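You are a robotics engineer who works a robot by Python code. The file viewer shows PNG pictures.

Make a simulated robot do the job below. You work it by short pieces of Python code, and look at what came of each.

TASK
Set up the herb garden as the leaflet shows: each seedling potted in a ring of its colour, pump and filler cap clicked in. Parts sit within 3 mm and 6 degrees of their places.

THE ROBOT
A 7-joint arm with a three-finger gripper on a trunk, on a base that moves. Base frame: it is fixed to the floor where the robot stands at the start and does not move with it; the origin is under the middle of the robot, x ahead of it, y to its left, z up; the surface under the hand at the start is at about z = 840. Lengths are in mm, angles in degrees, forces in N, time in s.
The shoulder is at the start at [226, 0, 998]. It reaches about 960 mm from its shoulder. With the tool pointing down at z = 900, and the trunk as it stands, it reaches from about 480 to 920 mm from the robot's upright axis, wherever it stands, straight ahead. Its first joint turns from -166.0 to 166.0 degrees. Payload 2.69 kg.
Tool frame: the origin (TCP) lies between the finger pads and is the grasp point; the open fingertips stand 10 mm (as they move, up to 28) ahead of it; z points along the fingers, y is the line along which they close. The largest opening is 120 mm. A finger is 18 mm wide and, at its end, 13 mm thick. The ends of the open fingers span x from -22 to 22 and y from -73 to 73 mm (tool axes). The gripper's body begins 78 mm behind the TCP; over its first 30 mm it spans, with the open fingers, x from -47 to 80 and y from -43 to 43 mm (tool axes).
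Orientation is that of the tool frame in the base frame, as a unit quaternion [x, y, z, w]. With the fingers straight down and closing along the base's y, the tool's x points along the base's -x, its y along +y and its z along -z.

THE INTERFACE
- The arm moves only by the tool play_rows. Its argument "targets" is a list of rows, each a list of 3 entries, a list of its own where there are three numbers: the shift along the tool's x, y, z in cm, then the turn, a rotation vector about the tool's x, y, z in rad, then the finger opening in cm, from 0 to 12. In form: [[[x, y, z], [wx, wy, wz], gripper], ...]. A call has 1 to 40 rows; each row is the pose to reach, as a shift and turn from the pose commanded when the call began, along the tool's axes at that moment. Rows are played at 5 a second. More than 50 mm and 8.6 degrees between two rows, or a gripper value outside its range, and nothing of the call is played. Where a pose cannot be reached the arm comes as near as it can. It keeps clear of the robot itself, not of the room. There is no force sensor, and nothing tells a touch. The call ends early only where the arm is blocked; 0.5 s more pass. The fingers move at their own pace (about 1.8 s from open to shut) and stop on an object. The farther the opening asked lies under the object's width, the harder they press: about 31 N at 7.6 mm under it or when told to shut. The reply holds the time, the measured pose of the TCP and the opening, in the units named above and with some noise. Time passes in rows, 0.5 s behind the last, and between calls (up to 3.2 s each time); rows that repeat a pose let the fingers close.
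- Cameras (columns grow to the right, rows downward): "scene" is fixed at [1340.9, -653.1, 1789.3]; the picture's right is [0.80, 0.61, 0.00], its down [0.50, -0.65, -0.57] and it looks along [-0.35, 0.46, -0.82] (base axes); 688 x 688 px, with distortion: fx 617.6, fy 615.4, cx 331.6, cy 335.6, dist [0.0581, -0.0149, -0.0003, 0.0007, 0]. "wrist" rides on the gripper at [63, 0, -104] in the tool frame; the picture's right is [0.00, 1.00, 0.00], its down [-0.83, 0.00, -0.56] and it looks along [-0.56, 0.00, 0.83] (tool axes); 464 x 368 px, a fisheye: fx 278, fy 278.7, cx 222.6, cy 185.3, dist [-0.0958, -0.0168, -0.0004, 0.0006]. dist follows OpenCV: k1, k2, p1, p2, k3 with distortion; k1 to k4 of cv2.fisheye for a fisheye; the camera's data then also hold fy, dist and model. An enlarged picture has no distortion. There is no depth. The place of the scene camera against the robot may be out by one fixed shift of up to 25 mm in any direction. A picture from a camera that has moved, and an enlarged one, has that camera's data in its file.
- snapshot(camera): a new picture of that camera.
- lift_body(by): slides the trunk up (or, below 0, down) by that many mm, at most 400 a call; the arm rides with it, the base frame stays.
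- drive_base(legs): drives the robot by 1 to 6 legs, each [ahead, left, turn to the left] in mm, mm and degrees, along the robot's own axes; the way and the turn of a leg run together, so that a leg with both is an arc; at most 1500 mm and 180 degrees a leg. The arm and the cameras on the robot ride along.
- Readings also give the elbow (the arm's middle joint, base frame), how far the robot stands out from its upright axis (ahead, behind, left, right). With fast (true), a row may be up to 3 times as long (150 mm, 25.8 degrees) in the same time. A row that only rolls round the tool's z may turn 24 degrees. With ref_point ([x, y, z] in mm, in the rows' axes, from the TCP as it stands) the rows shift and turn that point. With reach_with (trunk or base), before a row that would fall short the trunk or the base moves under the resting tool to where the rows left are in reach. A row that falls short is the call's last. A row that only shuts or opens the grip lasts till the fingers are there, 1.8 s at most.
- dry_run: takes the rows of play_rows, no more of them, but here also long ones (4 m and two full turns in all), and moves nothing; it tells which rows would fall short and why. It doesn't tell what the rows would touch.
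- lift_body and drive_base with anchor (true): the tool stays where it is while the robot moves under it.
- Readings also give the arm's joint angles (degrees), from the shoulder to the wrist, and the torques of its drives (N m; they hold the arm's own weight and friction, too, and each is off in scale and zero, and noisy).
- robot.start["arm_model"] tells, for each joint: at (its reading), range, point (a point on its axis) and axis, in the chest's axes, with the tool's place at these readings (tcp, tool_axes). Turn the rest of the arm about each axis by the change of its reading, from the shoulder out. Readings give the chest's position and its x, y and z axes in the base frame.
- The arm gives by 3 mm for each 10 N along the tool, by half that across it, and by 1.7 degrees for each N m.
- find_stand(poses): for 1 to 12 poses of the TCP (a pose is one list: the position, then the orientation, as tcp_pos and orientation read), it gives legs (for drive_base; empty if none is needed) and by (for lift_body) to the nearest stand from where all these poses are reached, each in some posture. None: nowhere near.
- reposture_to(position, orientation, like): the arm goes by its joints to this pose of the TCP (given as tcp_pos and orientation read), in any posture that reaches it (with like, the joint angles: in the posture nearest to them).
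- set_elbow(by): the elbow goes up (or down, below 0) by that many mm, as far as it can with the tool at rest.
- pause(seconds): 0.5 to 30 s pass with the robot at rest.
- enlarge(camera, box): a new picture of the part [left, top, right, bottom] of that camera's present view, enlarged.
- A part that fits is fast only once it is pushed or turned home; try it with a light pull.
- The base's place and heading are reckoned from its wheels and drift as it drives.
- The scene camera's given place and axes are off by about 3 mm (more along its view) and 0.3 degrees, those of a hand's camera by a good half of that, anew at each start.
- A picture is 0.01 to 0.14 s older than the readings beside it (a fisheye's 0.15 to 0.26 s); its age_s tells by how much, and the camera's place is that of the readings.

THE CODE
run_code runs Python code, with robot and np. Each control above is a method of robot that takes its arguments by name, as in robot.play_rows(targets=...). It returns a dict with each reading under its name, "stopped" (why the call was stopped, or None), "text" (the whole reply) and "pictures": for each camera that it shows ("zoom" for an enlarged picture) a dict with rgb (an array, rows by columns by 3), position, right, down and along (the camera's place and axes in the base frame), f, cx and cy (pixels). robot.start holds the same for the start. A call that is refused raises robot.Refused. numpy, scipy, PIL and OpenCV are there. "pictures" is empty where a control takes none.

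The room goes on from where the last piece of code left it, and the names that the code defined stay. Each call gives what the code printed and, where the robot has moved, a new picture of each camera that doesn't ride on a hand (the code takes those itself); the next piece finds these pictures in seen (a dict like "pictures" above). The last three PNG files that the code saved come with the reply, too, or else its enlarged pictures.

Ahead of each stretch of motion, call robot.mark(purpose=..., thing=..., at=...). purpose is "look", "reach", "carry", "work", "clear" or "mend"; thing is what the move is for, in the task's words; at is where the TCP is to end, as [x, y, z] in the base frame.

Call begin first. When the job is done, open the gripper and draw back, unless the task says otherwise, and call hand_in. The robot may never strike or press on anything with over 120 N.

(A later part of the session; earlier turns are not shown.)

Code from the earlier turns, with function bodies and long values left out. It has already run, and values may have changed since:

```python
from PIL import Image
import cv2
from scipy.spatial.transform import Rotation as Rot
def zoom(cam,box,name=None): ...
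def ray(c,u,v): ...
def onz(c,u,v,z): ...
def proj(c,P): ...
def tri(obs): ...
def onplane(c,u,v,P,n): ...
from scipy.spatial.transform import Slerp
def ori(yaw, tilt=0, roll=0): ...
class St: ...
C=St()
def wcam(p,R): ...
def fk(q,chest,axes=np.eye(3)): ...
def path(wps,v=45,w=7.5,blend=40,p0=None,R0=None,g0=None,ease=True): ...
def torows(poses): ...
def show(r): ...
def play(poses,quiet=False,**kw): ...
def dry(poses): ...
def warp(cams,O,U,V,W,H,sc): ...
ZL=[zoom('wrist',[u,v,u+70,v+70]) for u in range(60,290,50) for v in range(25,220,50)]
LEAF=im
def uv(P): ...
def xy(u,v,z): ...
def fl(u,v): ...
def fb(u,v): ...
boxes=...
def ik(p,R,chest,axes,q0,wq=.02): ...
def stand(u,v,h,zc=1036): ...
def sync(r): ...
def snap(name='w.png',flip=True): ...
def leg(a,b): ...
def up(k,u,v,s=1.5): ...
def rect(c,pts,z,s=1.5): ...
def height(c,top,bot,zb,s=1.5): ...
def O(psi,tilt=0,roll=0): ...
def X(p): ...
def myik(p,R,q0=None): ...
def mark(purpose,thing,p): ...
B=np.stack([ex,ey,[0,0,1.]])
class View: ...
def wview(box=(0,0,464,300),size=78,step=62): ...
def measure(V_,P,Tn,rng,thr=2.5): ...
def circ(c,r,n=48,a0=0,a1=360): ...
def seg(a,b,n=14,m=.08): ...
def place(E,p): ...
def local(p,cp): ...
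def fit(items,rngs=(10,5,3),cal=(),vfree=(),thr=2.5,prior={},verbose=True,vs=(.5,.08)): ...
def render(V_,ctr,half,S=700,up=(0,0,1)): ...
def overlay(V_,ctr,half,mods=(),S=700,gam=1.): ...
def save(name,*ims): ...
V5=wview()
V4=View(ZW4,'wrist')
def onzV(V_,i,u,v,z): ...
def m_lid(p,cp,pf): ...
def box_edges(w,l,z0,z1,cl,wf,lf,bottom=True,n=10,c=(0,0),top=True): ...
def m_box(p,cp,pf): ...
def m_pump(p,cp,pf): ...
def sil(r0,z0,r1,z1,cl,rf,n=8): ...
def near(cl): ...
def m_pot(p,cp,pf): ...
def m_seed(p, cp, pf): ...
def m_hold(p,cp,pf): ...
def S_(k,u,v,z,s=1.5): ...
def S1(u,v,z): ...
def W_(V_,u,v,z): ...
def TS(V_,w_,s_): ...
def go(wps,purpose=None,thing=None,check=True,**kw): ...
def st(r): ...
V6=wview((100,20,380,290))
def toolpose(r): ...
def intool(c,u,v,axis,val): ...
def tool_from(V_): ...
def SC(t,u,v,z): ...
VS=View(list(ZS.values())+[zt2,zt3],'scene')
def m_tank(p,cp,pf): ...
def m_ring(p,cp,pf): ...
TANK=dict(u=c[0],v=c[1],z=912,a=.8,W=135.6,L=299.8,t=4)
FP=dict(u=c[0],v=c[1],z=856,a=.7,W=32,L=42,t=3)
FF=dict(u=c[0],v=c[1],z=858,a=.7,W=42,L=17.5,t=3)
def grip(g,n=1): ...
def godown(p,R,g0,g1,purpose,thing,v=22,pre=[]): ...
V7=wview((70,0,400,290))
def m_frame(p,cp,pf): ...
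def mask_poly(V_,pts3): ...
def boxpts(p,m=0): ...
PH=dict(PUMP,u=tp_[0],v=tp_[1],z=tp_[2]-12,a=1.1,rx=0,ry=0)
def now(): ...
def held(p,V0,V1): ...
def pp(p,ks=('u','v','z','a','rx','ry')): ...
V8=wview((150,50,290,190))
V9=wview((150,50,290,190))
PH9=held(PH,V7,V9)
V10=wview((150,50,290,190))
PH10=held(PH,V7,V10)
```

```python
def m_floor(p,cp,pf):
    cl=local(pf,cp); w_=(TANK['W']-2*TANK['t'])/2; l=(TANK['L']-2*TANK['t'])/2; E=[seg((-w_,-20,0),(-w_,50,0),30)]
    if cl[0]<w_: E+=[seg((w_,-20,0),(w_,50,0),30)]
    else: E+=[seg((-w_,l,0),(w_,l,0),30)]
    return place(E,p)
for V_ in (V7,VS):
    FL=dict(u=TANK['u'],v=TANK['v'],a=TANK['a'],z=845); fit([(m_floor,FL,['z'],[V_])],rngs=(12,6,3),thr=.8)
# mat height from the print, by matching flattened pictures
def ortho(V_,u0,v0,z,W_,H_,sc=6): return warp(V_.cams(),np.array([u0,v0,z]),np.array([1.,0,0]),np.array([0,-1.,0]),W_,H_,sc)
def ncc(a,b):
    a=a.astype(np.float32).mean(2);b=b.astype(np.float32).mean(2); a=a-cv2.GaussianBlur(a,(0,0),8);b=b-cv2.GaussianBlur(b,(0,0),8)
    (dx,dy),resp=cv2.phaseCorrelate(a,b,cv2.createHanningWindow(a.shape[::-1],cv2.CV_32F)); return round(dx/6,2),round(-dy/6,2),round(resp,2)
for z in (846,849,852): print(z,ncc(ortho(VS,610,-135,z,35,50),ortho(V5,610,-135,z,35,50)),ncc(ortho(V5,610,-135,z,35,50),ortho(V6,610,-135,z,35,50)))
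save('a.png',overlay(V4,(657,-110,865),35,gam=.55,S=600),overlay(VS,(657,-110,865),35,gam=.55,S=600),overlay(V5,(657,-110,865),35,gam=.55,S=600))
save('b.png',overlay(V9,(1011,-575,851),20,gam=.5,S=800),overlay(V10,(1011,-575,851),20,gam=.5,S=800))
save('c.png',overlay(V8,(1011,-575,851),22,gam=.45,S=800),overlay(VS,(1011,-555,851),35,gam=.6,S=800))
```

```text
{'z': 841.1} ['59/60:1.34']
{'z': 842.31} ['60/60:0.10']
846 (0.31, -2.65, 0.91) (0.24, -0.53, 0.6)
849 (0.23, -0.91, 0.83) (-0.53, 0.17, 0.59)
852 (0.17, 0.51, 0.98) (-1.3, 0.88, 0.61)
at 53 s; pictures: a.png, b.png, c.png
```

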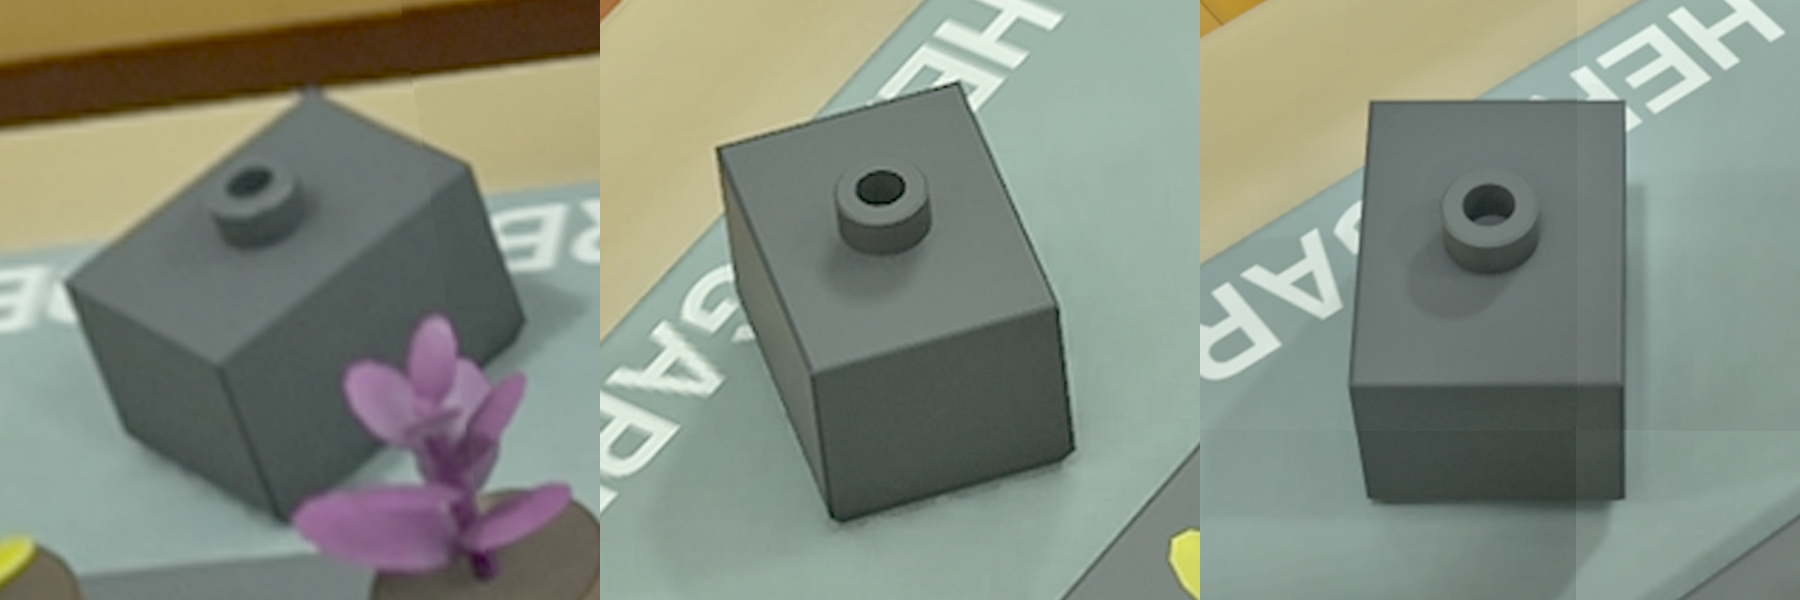

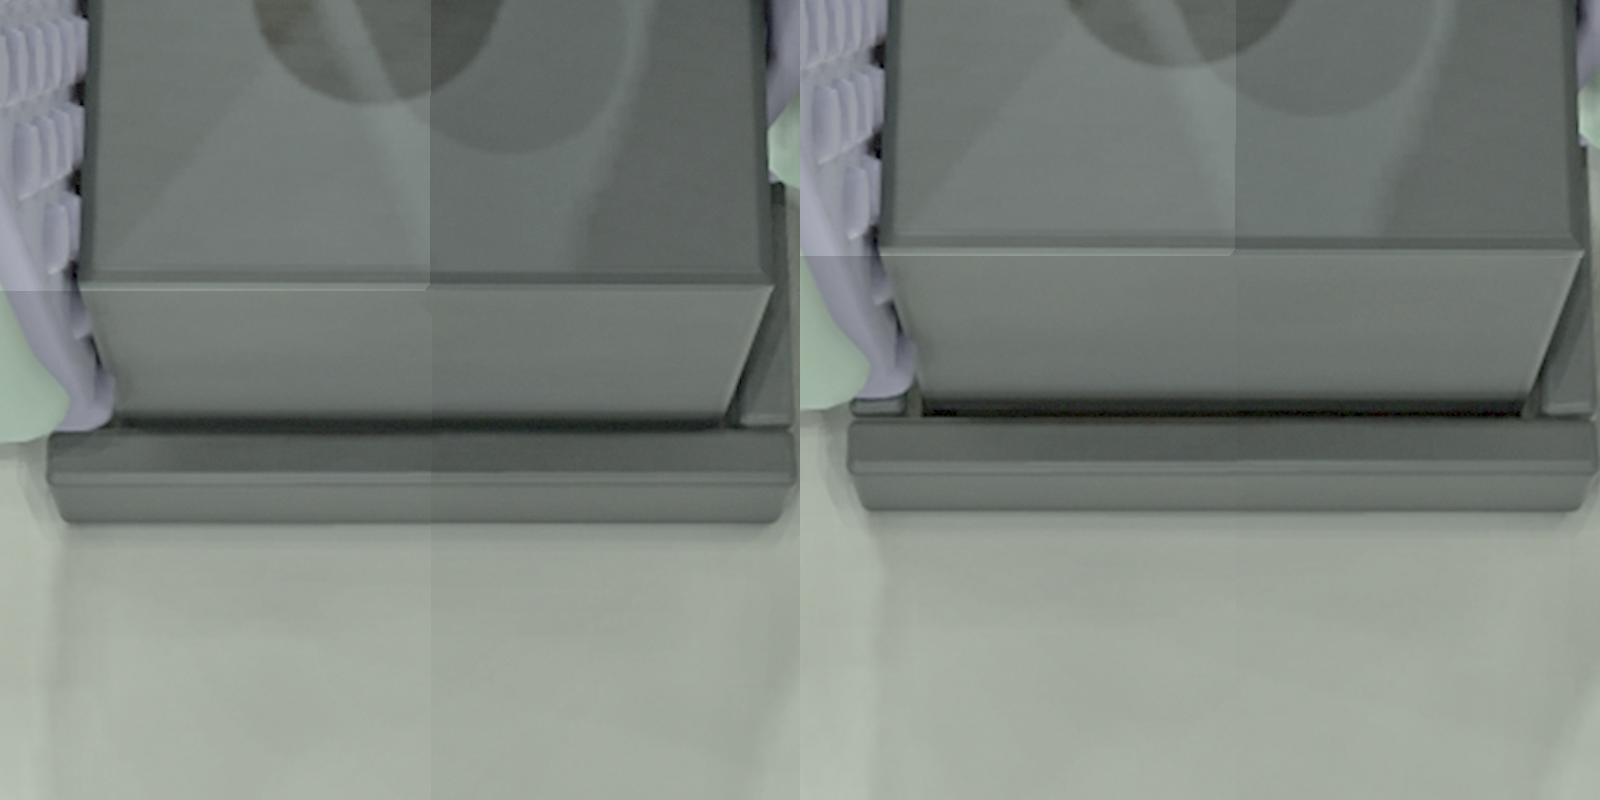

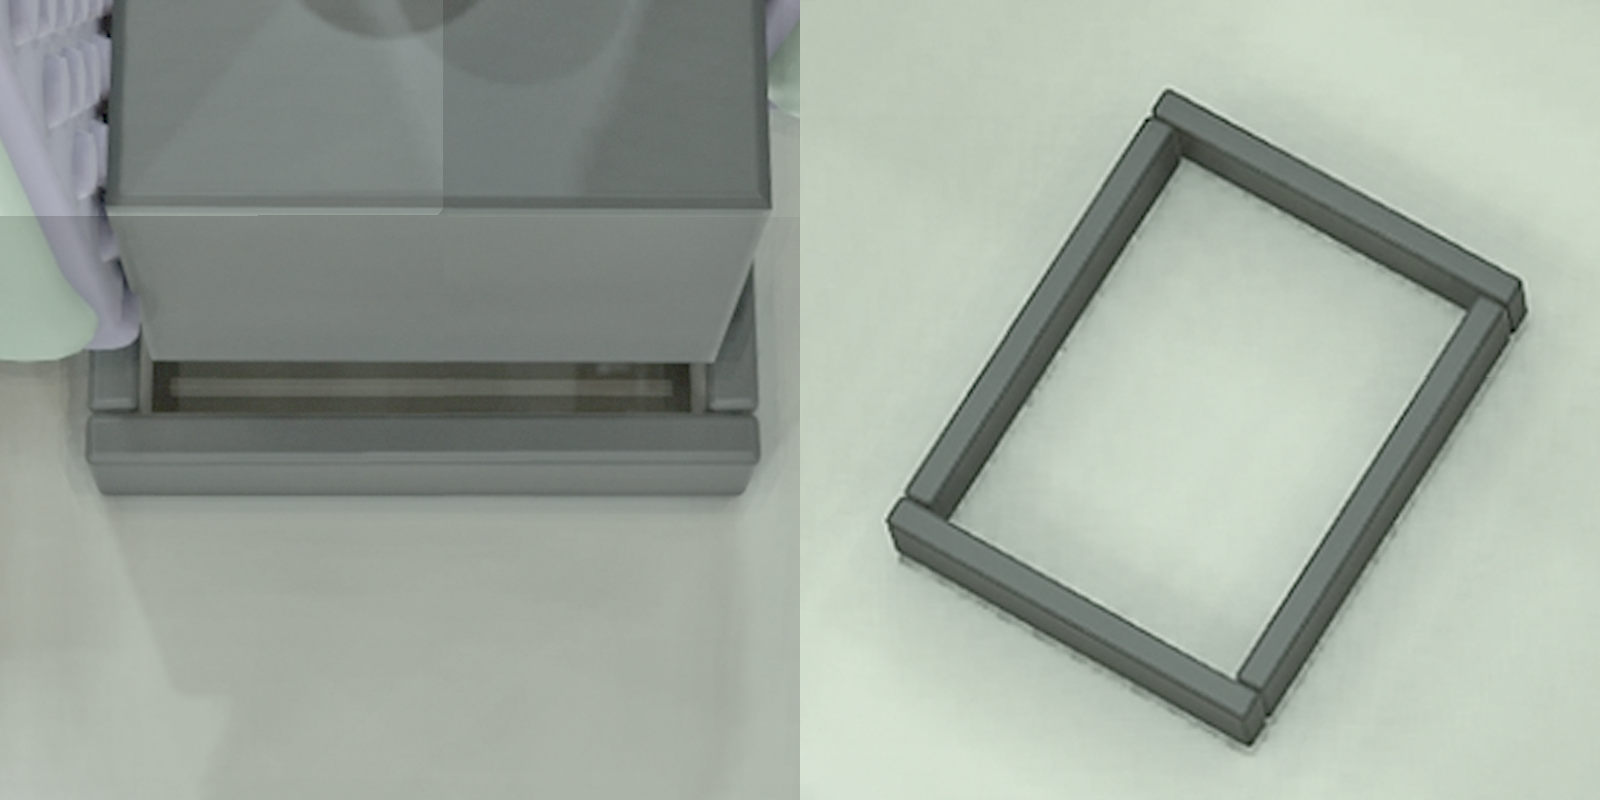

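```python
r=go([((1011.3,-553.6,896),O(90.9),20,9),((1011.3,-553.4,884),O(90.9),20,6),((1011.3,-552.2,868),O(90.9),20,4)],'work','pump',blend=.5)
V9=wview((150,50,290,190)); now(); PH9=held(PH,V7,V9); pp(PH9)
fit([(m_pump,PH9,['u','v','z','a'],[V9])],rngs=(15,8,4),thr=1.5)
save('a.png',overlay(V9,(1011,-570,855),35,[(m_pump,PH9),(m_frame,FP)],gam=.7,S=900))
```

```text
t 54.5 uv [1011.4 -555.7  883.9] err [ 0.1 -3.5 15.9] rot [-0.38, 0.43, -0.0] open 30.1 elbow [ 950.6 -196.7 1124.3] chest z 1035.3
   q [6.9, 104.0, -87.3, 110.0, -76.2, 87.4, 14.1] tau [1.13, 7.41, -3.26, 1.47, 0.32, 0.49, 0.12]
cam-tcp [1011.28, -552.92, 883.81] cmd [1011.3, -552.2, 868.0] rot [-0.37, 0.41, 0.35]
{'u': 1011.28, 'v': -553.85, 'z': 871.57, 'a': 1.05, 'rx': -0.33, 'ry': 0.5}
{'u': 1011.28, 'v': -553.8, 'z': 871.72, 'a': 1.0} ['56/76:0.48']
at 55 s; pictures: scene, a.png
```

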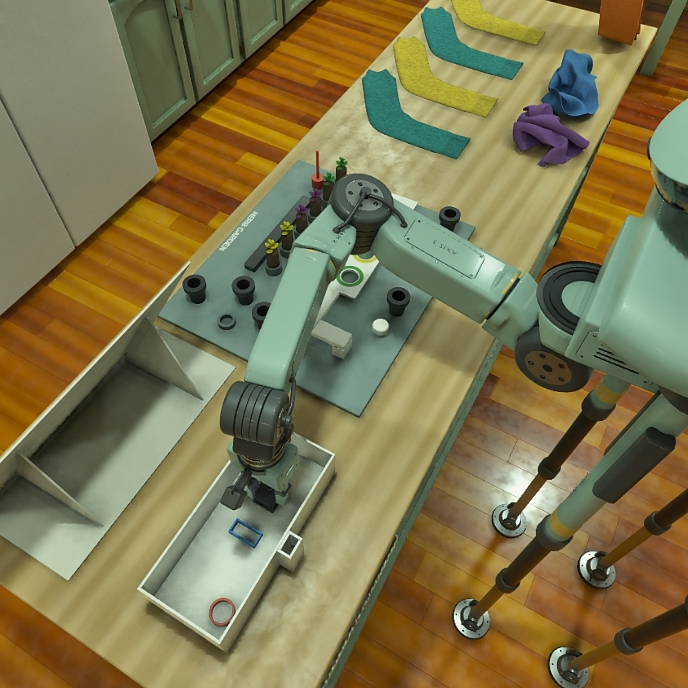

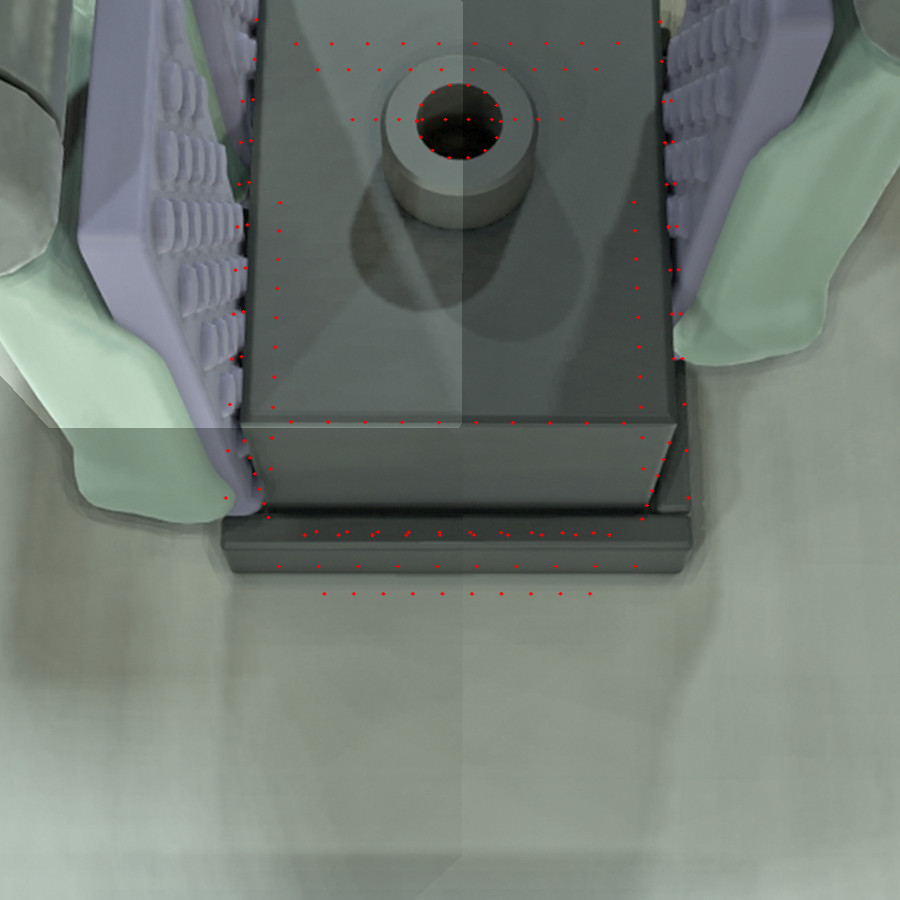

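```python
r=go([((1011.3,-553.8,888),O(90.9),20,8)],'work','pump',blend=1)
V10=wview((150,50,290,190)); now(); PH10=held(PH,V7,V10); pp(PH10)
def rawcrop(V_,P,half=22,gam=.55):
    tp_,TR=tool_from(V_); return overlay(V_,tp_+TR@np.array(P),half,gam=gam,S=800)
save('a.png',rawcrop(V9,(20,0,30)),rawcrop(V10,(20,0,30)))
```

```text
t 55.7 uv [1010.9 -554.1  888.8] err [-0.4 -0.3  0.8] rot [-0.08, 0.09, 0.16] open 30.1 elbow [ 950.1 -199.3 1128.3] chest z 1034.5
   q [7.0, 104.6, -86.6, 109.9, -75.2, 88.0, 14.0] tau [0.34, 16.96, 8.95, -2.52, 0.14, 0.6, 0.08]
cam-tcp [1012.37, -552.81, 889.44] cmd [1011.3, -553.8, 888.0] rot [-0.06, 0.04, 0.38]
{'u': 1012.44, 'v': -553.68, 'z': 877.19, 'a': 1.08, 'rx': -0.03, 'ry': 0.12}
at 56 s; pictures: scene, a.png
```

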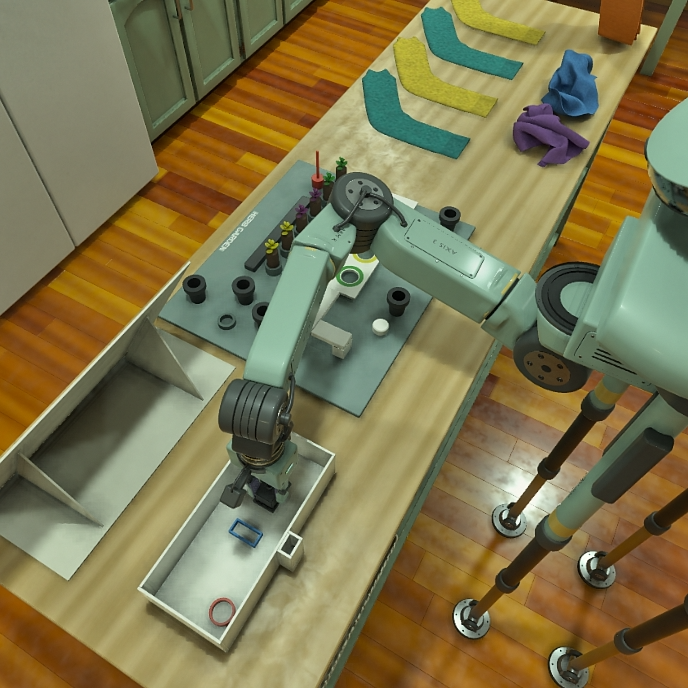

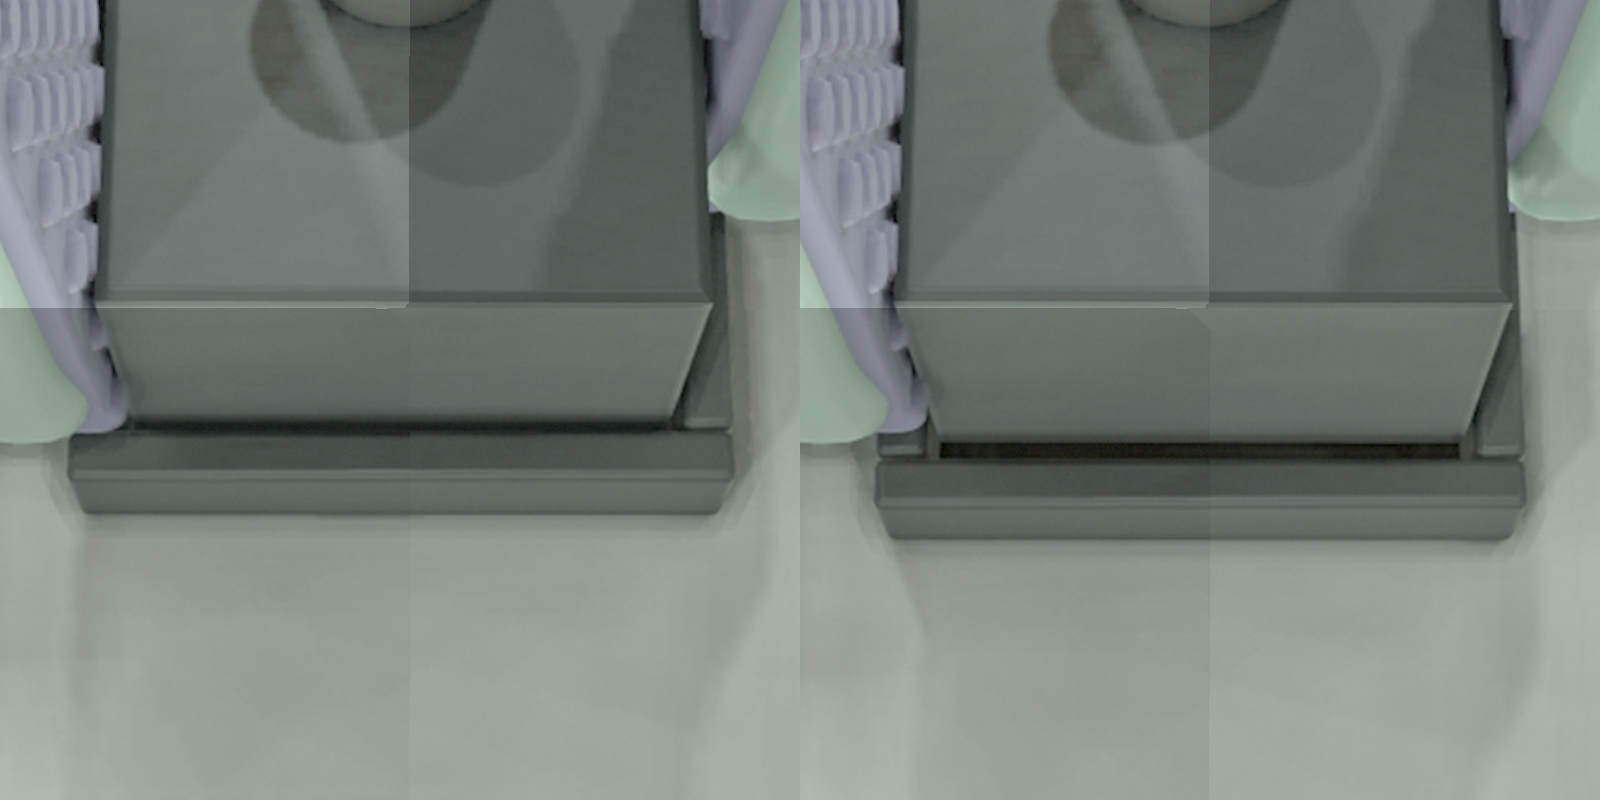

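```python
im=ortho(VS,1011.2-25,-554.7+30,851,50,60,16); save('a.png',(255*(im/255.)**.6).astype(np.uint8))
tp9,TR9=tool_from(V9)
im=ortho(V9,1011.3-25,-565,851,50,20,30); im2=ortho(V7,1011.3-25,-565,851,50,20,30); im3=ortho(V8,1011.3-25,-565,851,50,20,30)
Image.fromarray((255*(np.concatenate([im,im2,im3],0)/255.)**.6).astype(np.uint8)).save('b.png')
print(V9.pose()[0],V7.pose()[0],V8.pose()[0],VS.pose()[0])
z=ZL[0]; Image.fromarray(LEAF[170:580,530:1460]).resize((1860,820),Image.BICUBIC).save('c.png')
```

```text
[1012.5 -615.2  988.2] [1011.8 -618.  1039.3] [1012.2 -616.7  996.7] [1274.5 -809.9 1791.6]
at 56 s; pictures: a.png, b.png, c.png
```

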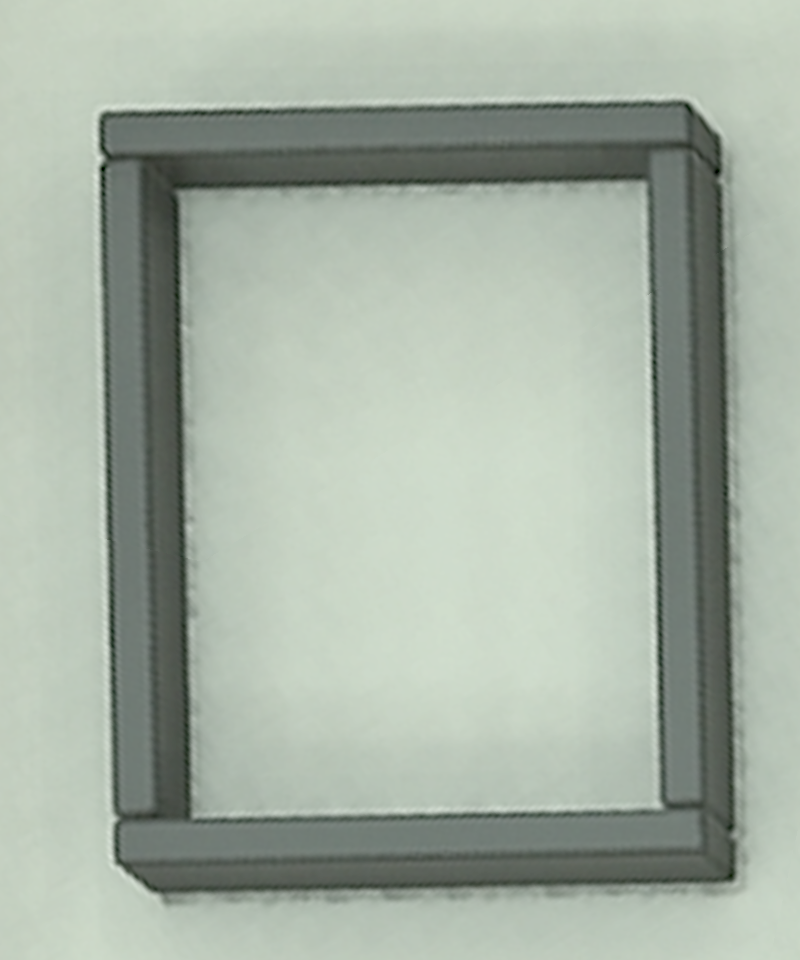

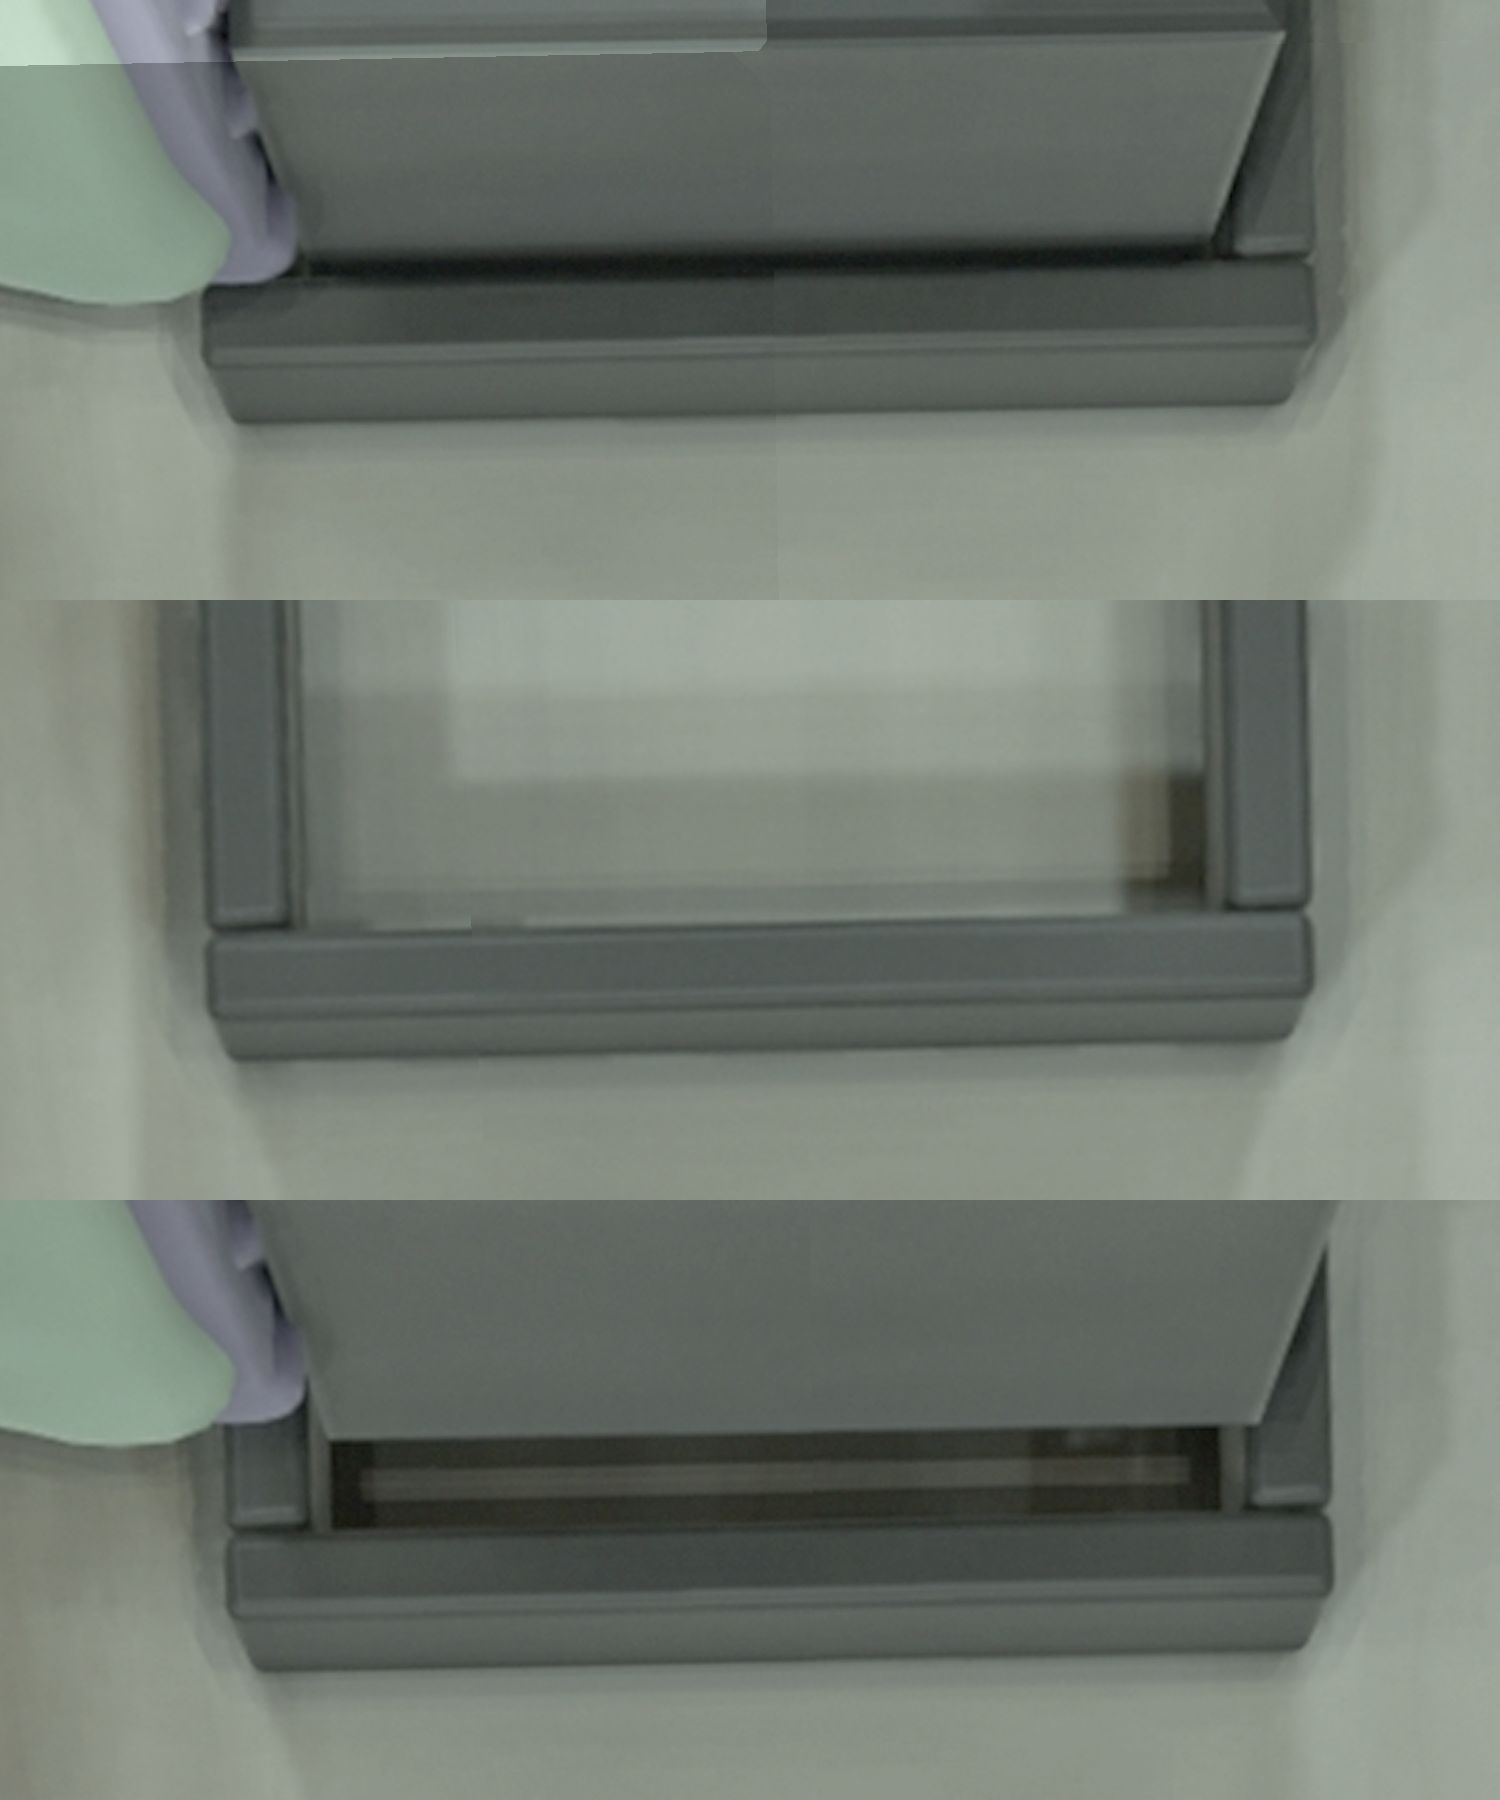

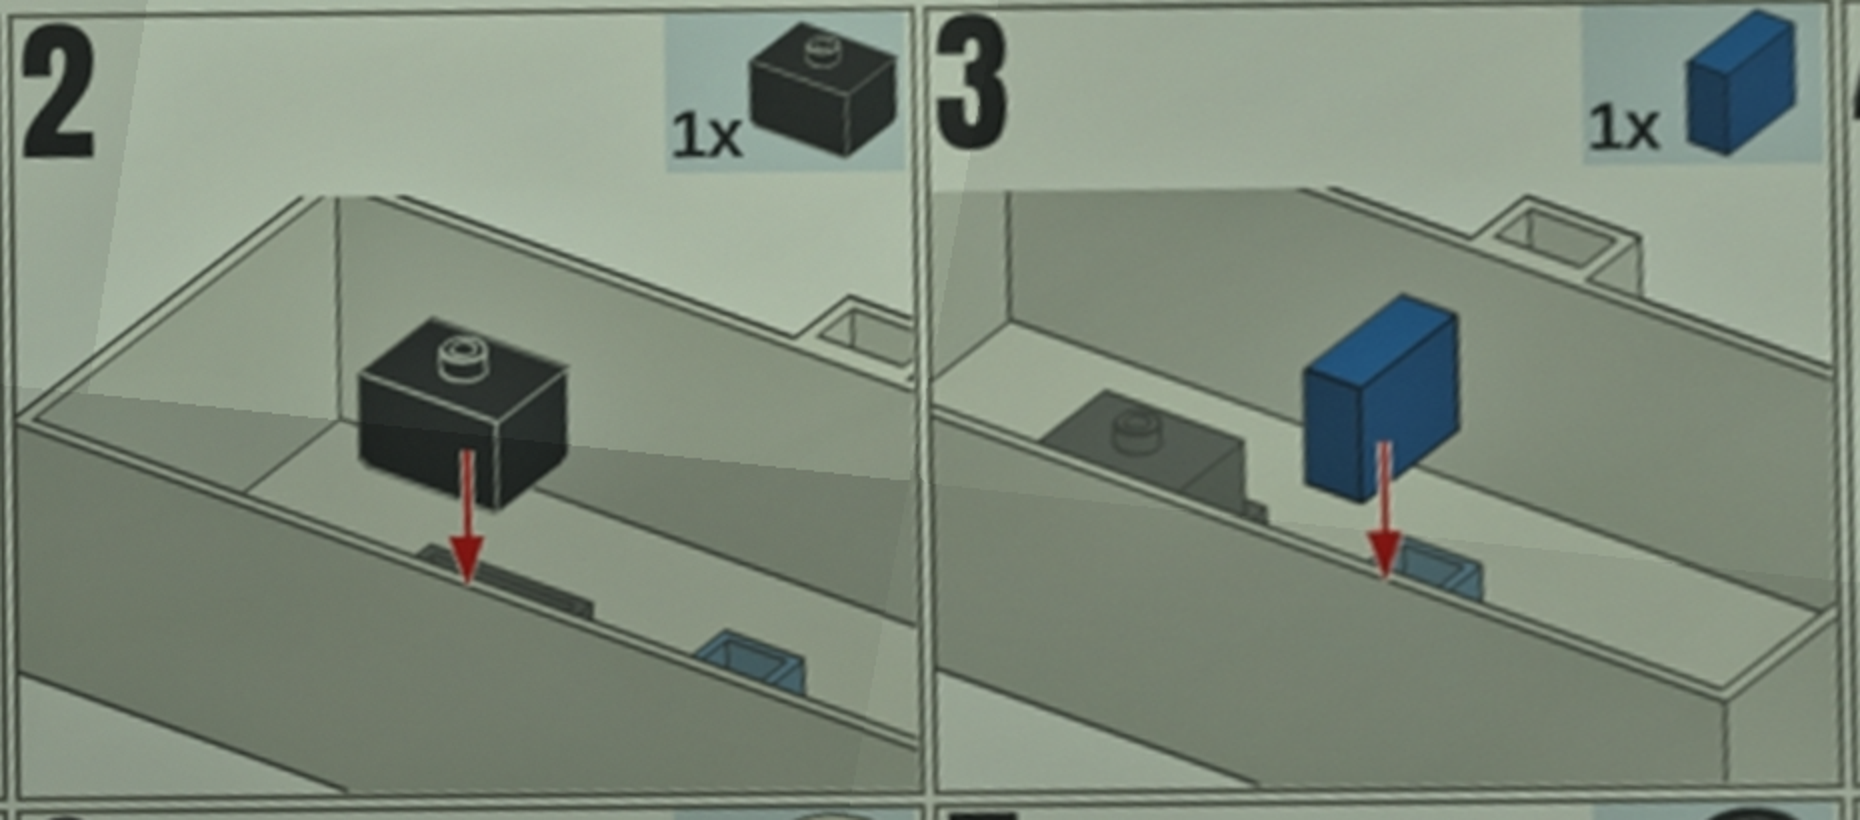

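```python
def toolortho(V_,z,x0,x1,y0,y1,sc=30):
    tp_,TR=tool_from(V_); return warp(V_.cams(),tp_+TR@np.array([x0,y1,z]),-TR[:,1],TR[:,0],y1-y0,x1-x0,sc)
def barw(V_):
    im=toolortho(V_,32.3,16,32,-24,24).astype(np.float32).mean(2); im=cv2.GaussianBlur(im,(0,0),2)
    col=im[:,400:1000].mean(1); g=np.diff(col); yb=int(np.argmax(g[200:]))+200
    row=im[yb-105:yb-80].mean(0); g=np.diff(row); l=60+np.argmin(g[60:260]); r_=1150+np.argmax(g[1150:1380])
    return (r_-l)/30,yb/30+16,(l+r_)/60-24
w9=barw(V9); 
def rel(V_): w_=barw(V_); print('bar',np.round(w_,2).tolist(),'height over seat %.2f'%(136.3*(w9[0]/w_[0]-1)))
for V_ in (V8,V9,V10): rel(V_)
r=go([((1011.3,-553.8,908),O(90.9),20,12)],'work','pump')
r=go([((1011.3,-553.6,893),O(90.9),20,10),((1011.3,-553.6,883.5),O(90.9),20,4)],blend=.5)
V11=wview((150,50,290,130)); now(); rel(V11)
save('a.png',rawcrop(V9,(20,0,30)),rawcrop(V11,(20,0,30)))
```

```text
bar [34.57, 28.97, -0.58] height over seat 9.73
bar [37.03, 25.9, 0.05] height over seat 0.00
bar [36.07, 27.33, 0.0] height over seat 3.65
t 56.5 uv [1012.5 -552.6  907.5] err [ 1.2  1.2 -0.5] rot [0.17, 0.15, 0.16] open 30.1 elbow [ 950.8 -197.6 1135.7] chest z 1034.6
   q [7.0, 106.0, -84.9, 109.0, -73.3, 89.6, 13.7] tau [0.23, 17.18, 9.92, -3.33, -0.05, 0.05, -0.07]
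t 57.7 uv [1011.2 -555.3  884.8] err [-0.1 -1.7  1.3] rot [-0.15, 0.17, 0.16] open 30.1 elbow [ 951.1 -196.1 1127.5] chest z 1034.6
   q [7.0, 104.4, -87.2, 110.0, -75.6, 87.6, 14.1] tau [1.92, 16.17, 8.31, -2.07, -0.17, 0.7, 0.04]
cam-tcp [1011.8, -554.41, 884.66] cmd [1011.3, -553.6, 883.5] rot [-0.13, 0.12, 0.41]
bar [36.07, 27.4, -0.2] height over seat 3.65
at 58 s; pictures: scene, a.png
```

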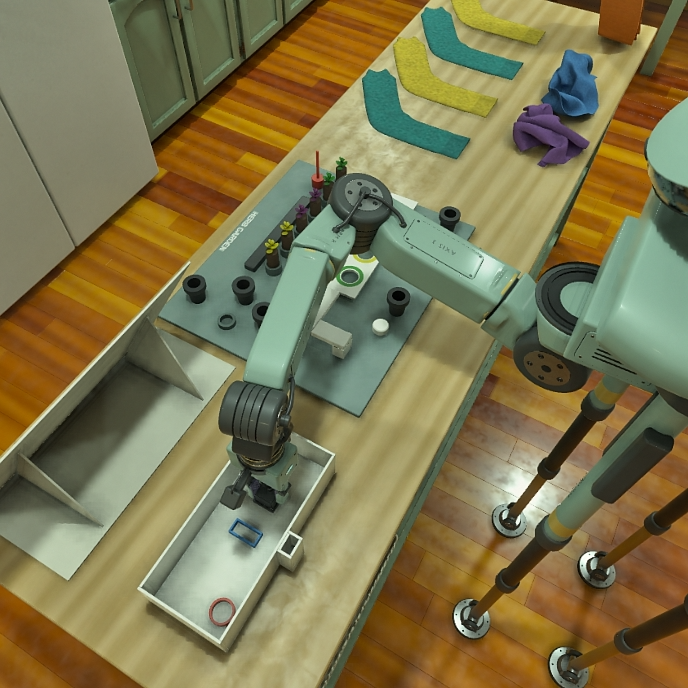

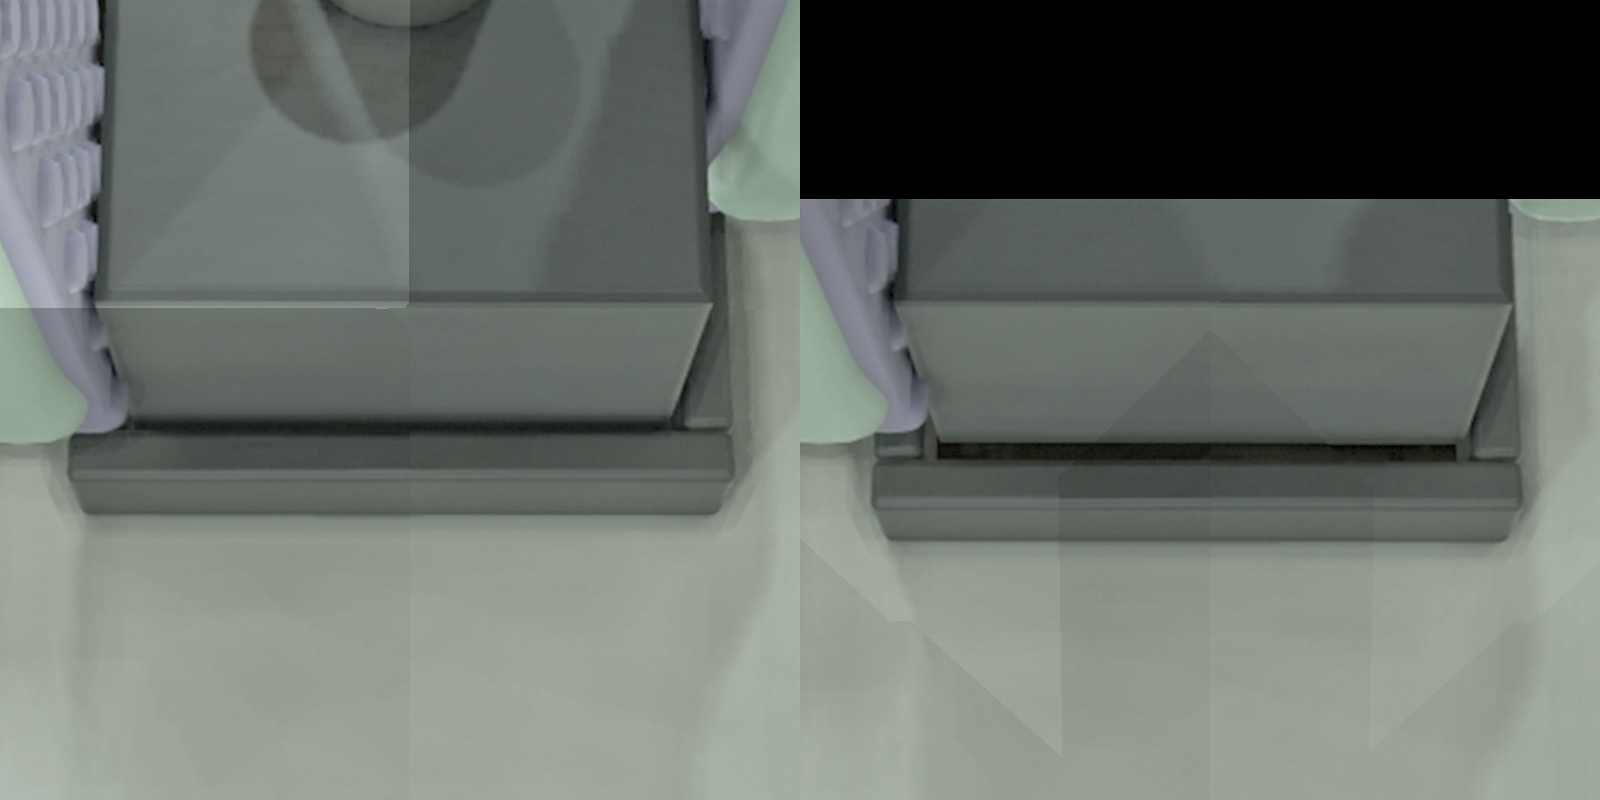

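```python
V11w=wview((20,0,440,290))
def sview(keys=('tankN','tankM','tankS','tankW','tankE')): return View([zoom('scene',boxes[k]) for k in keys],'scene')
VS2=sview()
T2=dict(TANK,rx=0,ry=0); fit([(m_tank,T2,['u','v','a'],[VS2])],rngs=(8,4,3),thr=1.5)
T3=dict(T2); fit([(m_tank,T3,['u','v','z','a','rx','ry'],[VS2])],rngs=(4,3),thr=1.5)
T0=dict(TANK,rx=0,ry=0); fit([(m_tank,T0,['u','v','z','a','rx','ry'],[VS])],rngs=(4,3),thr=1.5)
T4=dict(TANK,rx=0,ry=0); fit([(m_tank,T4,['u','v','z','a'],[V11w])],rngs=(20,10,5,3),thr=1.5)
F4=dict(FF); fit([(m_frame,F4,['u','v','z'],[V11w])],rngs=(20,10,5,3),thr=1.5)
F7=dict(FF); fit([(m_frame,F7,['u','v','z'],[V7])],rngs=(5,3),thr=1.5)
save('a.png',overlay(VS2,(TANK['u'],TANK['v'],890),175,[(m_tank,TANK)],S=1000))
save('b.png',overlay(V11w,(1011,-570,870),120,[(m_tank,T4),(m_frame,F4)],S=1000,gam=.8))
```

```text
{'u': 1012.4, 'v': -619.17, 'a': 1.15} ['149/172:0.26']
{'u': 1012.41, 'v': -619.17, 'z': 908.21, 'a': 1.15, 'rx': -0.02, 'ry': -0.01} ['149/172:0.25']
{'u': 1012.56, 'v': -619.7, 'z': 908.31, 'a': 1.16, 'rx': -0.05, 'ry': -0.02} ['167/172:0.20']
{'u': 1012.35, 'v': -590.69, 'z': 906.5, 'a': 1.25} ['57/172:0.64']
{'u': 1013.09, 'v': -625.45, 'z': 850.71} ['78/80:0.33']
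{'u': 1012.53, 'v': -624.85, 'z': 852.55} ['80/80:0.17']
at 58 s; pictures: a.png, b.png
```

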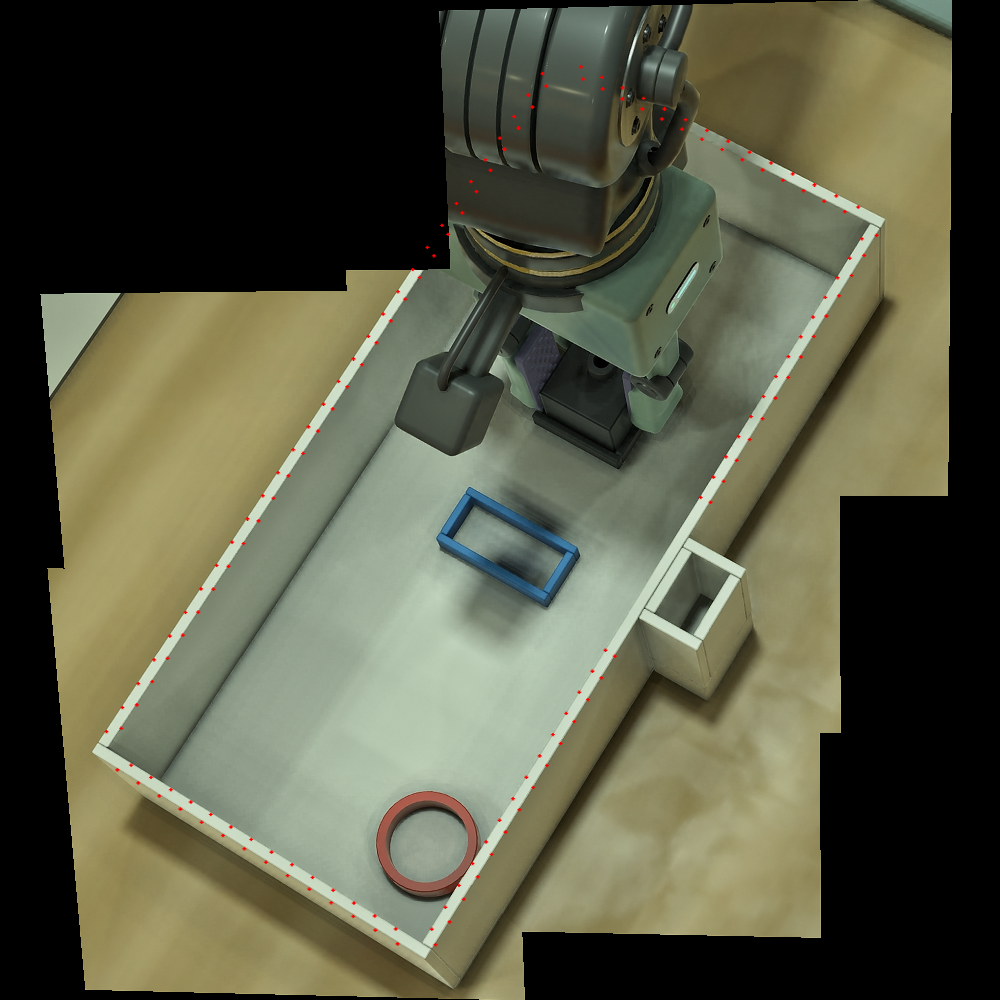

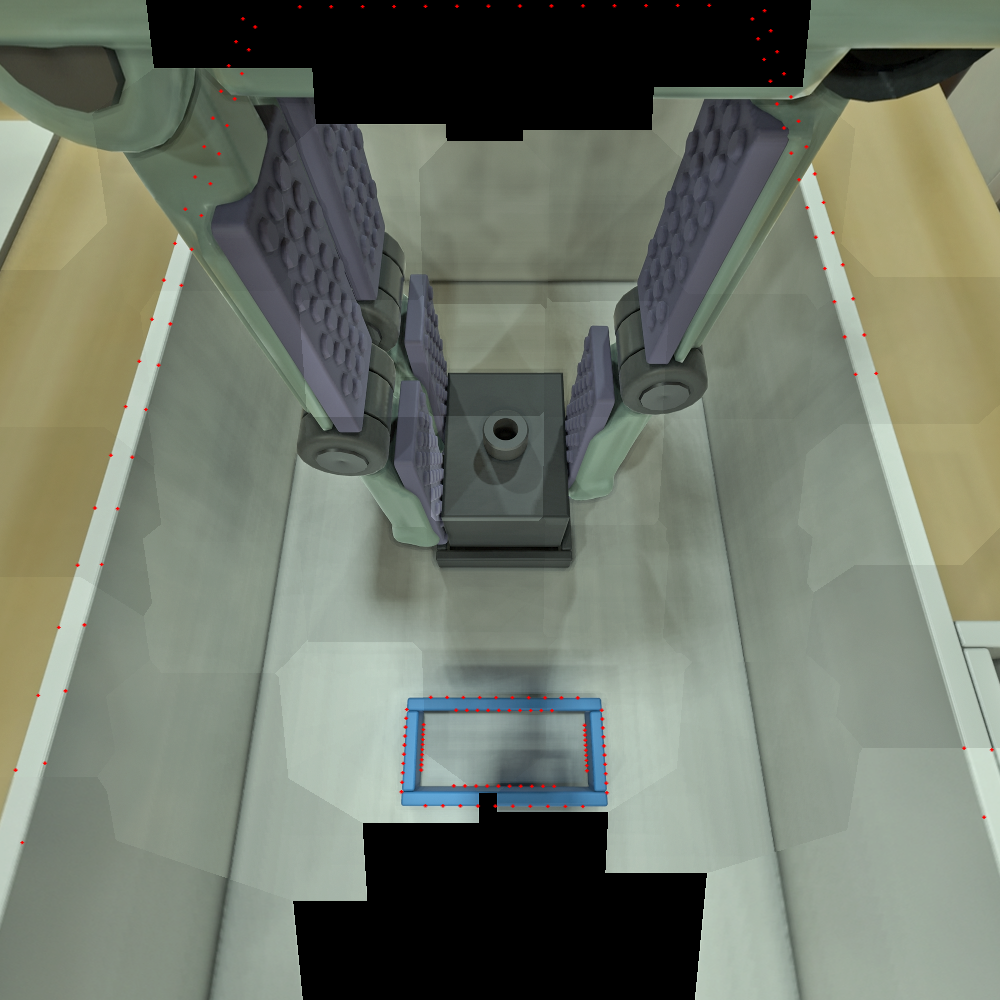

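```python
def jac(q,r):
    ch,ax=np.array(r['chest position']),np.array(r['chest axes']); P0,M0=fk(q,ch,ax); J=np.zeros((6,7))
    for i in range(7):
        qq=np.array(q,float); qq[i]+=.01; P,M=fk(qq,ch,ax)
        J[:3,i]=B@(P[-1]-P0[-1])/1000/np.radians(.01); J[3:,i]=B@Rot.from_matrix(M@M0.T).as_rotvec()/np.radians(.01)
    return J
def wrench(q,tau,tau0,r=None,full=True):
    J=jac(q,r or C.last); d=np.array(tau)-np.array(tau0); Wt=1/np.array([.4,.4,.4,.3,.12,.12,.06])
    F=np.linalg.lstsq(J[:3].T*Wt[:,None],d*Wt,rcond=None)[0]
    G=np.linalg.lstsq(J.T*Wt[:,None],d*Wt,rcond=None)[0]
    return 'force by the hand',F.round(1).tolist(),'6d',G.round(2).tolist()
q8=[6.9,104.5,-86.5,109.8,-75,88,14]; t8=[0.57,16.7,9.87,-2.47,-0.21,-0.14,0.04]
for n,t in dict(V7=[0.62,16.23,9.55,-2.93,-0.2,-0.14,-0.05],press1=[0.93,11.46,3.1,0.01,0.23,0.3,0.05],pull1=[1.22,16.71,9.22,-2.51,0.11,0.7,0.05],press2=[1.13,7.41,-3.26,1.47,0.32,0.49,0.12],pull2=[0.34,16.96,8.95,-2.52,0.14,0.6,0.08],up908=[0.23,17.18,9.92,-3.33,-0.05,0.05,-0.07],now=[1.92,16.17,8.31,-2.07,-0.17,0.7,0.04]).items(): print(n,*wrench(q8,t,t8))
print(jac(q8,C.last).round(2).tolist())
```

```text
V7 force by the hand [-0.3, -0.2, -0.9] 6d [-1.53, -1.41, -0.72, 0.32, -0.39, 0.09]
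press1 force by the hand [1.4, 2.2, -18.0] 6d [1.46, 3.15, -18.03, -0.25, -0.02, -0.01]
pull1 force by the hand [0.1, 3.5, 0.5] 6d [-0.79, 1.25, 0.64, 0.6, -0.28, -0.01]
press2 force by the hand [1.5, 3.0, -34.2] 6d [1.32, 3.41, -34.21, -0.11, -0.1, -0.08]
pull2 force by the hand [0.5, 3.0, 0.2] 6d [-0.31, -1.37, 0.31, 1.15, -0.2, -0.04]
up908 force by the hand [-0.1, 0.6, 1.5] 6d [-1.93, -3.26, 1.78, 1.01, -0.54, 0.12]
now force by the hand [-0.7, 3.5, -2.3] 6d [-0.73, 3.79, -2.25, -0.08, -0.0, 0.0]
[[-0.36, -0.14, 0.08, 0.34, 0.23, -0.06, 0.0], [0.29, 0.01, -0.21, 0.12, 0.06, 0.23, 0.0], [0.0, 0.26, 0.37, -0.09, 0.0, -0.0, 0.0], [0.0, 0.09, -0.96, 0.25, 0.26, 0.97, 0.0], [0.0, 1.0, 0.08, 0.04, -0.96, 0.26, -0.0], [-1.0, 0.0, 0.25, 0.97, -0.03, 0.0, -1.0]]
at 58 s; pictures: none, as the robot has not moved
```

```python
def go(wps,purpose=None,thing=None,check=True,tail=(.12,),**kw):
    W=[(X(w[0]),)+tuple(w[1:]) for w in wps]
    pl=path(W,**kw)
    if tail:   # ease out over one more row, so that the hand camera's picture is of a resting arm
        a=pl[-2] if len(pl)>1 else (C.p,C.R,C.g); b=pl[-1]; sl=Slerp([0,1],Rot.concatenate([a[1],b[1]]))
        pl=pl[:-1]+[(b[0]+(a[0]-b[0])*t,sl(1-t),b[2]) for t in tail]+[b]
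    if check:
        pp_=pl if len(pl)<=40 else pl[::-1][::2][::-1]
        r=robot.dry_run(targets=torows(pp_))
        if 'every row is in reach' not in r['text']: print(r['text']); raise RuntimeError('dry run')
    if purpose: mark(purpose,thing,W[-1][0])
    r=play(pl,quiet=True); st(r); return r
r=go([((1011.3,-553.4,862),O(90.9),20,5)],'work','pump',tail=(.3,.1))
print(*wrench(r['joint angles'],r['joint torques'],t8))
V12=wview((150,50,290,130)); now(); rel(V12)
save('a.png',rawcrop(V9,(20,0,30)),rawcrop(V12,(20,0,30)))
```

```text
t 59.3 uv [1011.2 -552.6  879.7] err [-0.1  0.8 17.7] rot [-0.38, 0.43, -0.0] open 30.1 elbow [ 947.4 -197.7 1120.6] chest z 1033.8
   q [6.8, 104.0, -87.8, 110.0, -76.4, 87.1, 14.1] tau [-0.47, 5.41, -5.47, 0.95, -0.05, -0.15, 0.05]
force by the hand [0.5, -0.6, -41.6] 6d [-0.13, -3.68, -41.57, 0.82, -0.16, -0.01]
cam-tcp [1011.4, -554.53, 881.44] cmd [1011.3, -553.4, 862.0] rot [-0.33, 0.23, 0.33]
bar [37.87, 25.13, 0.13] height over seat -3.00
at 59 s; pictures: scene, a.png
```

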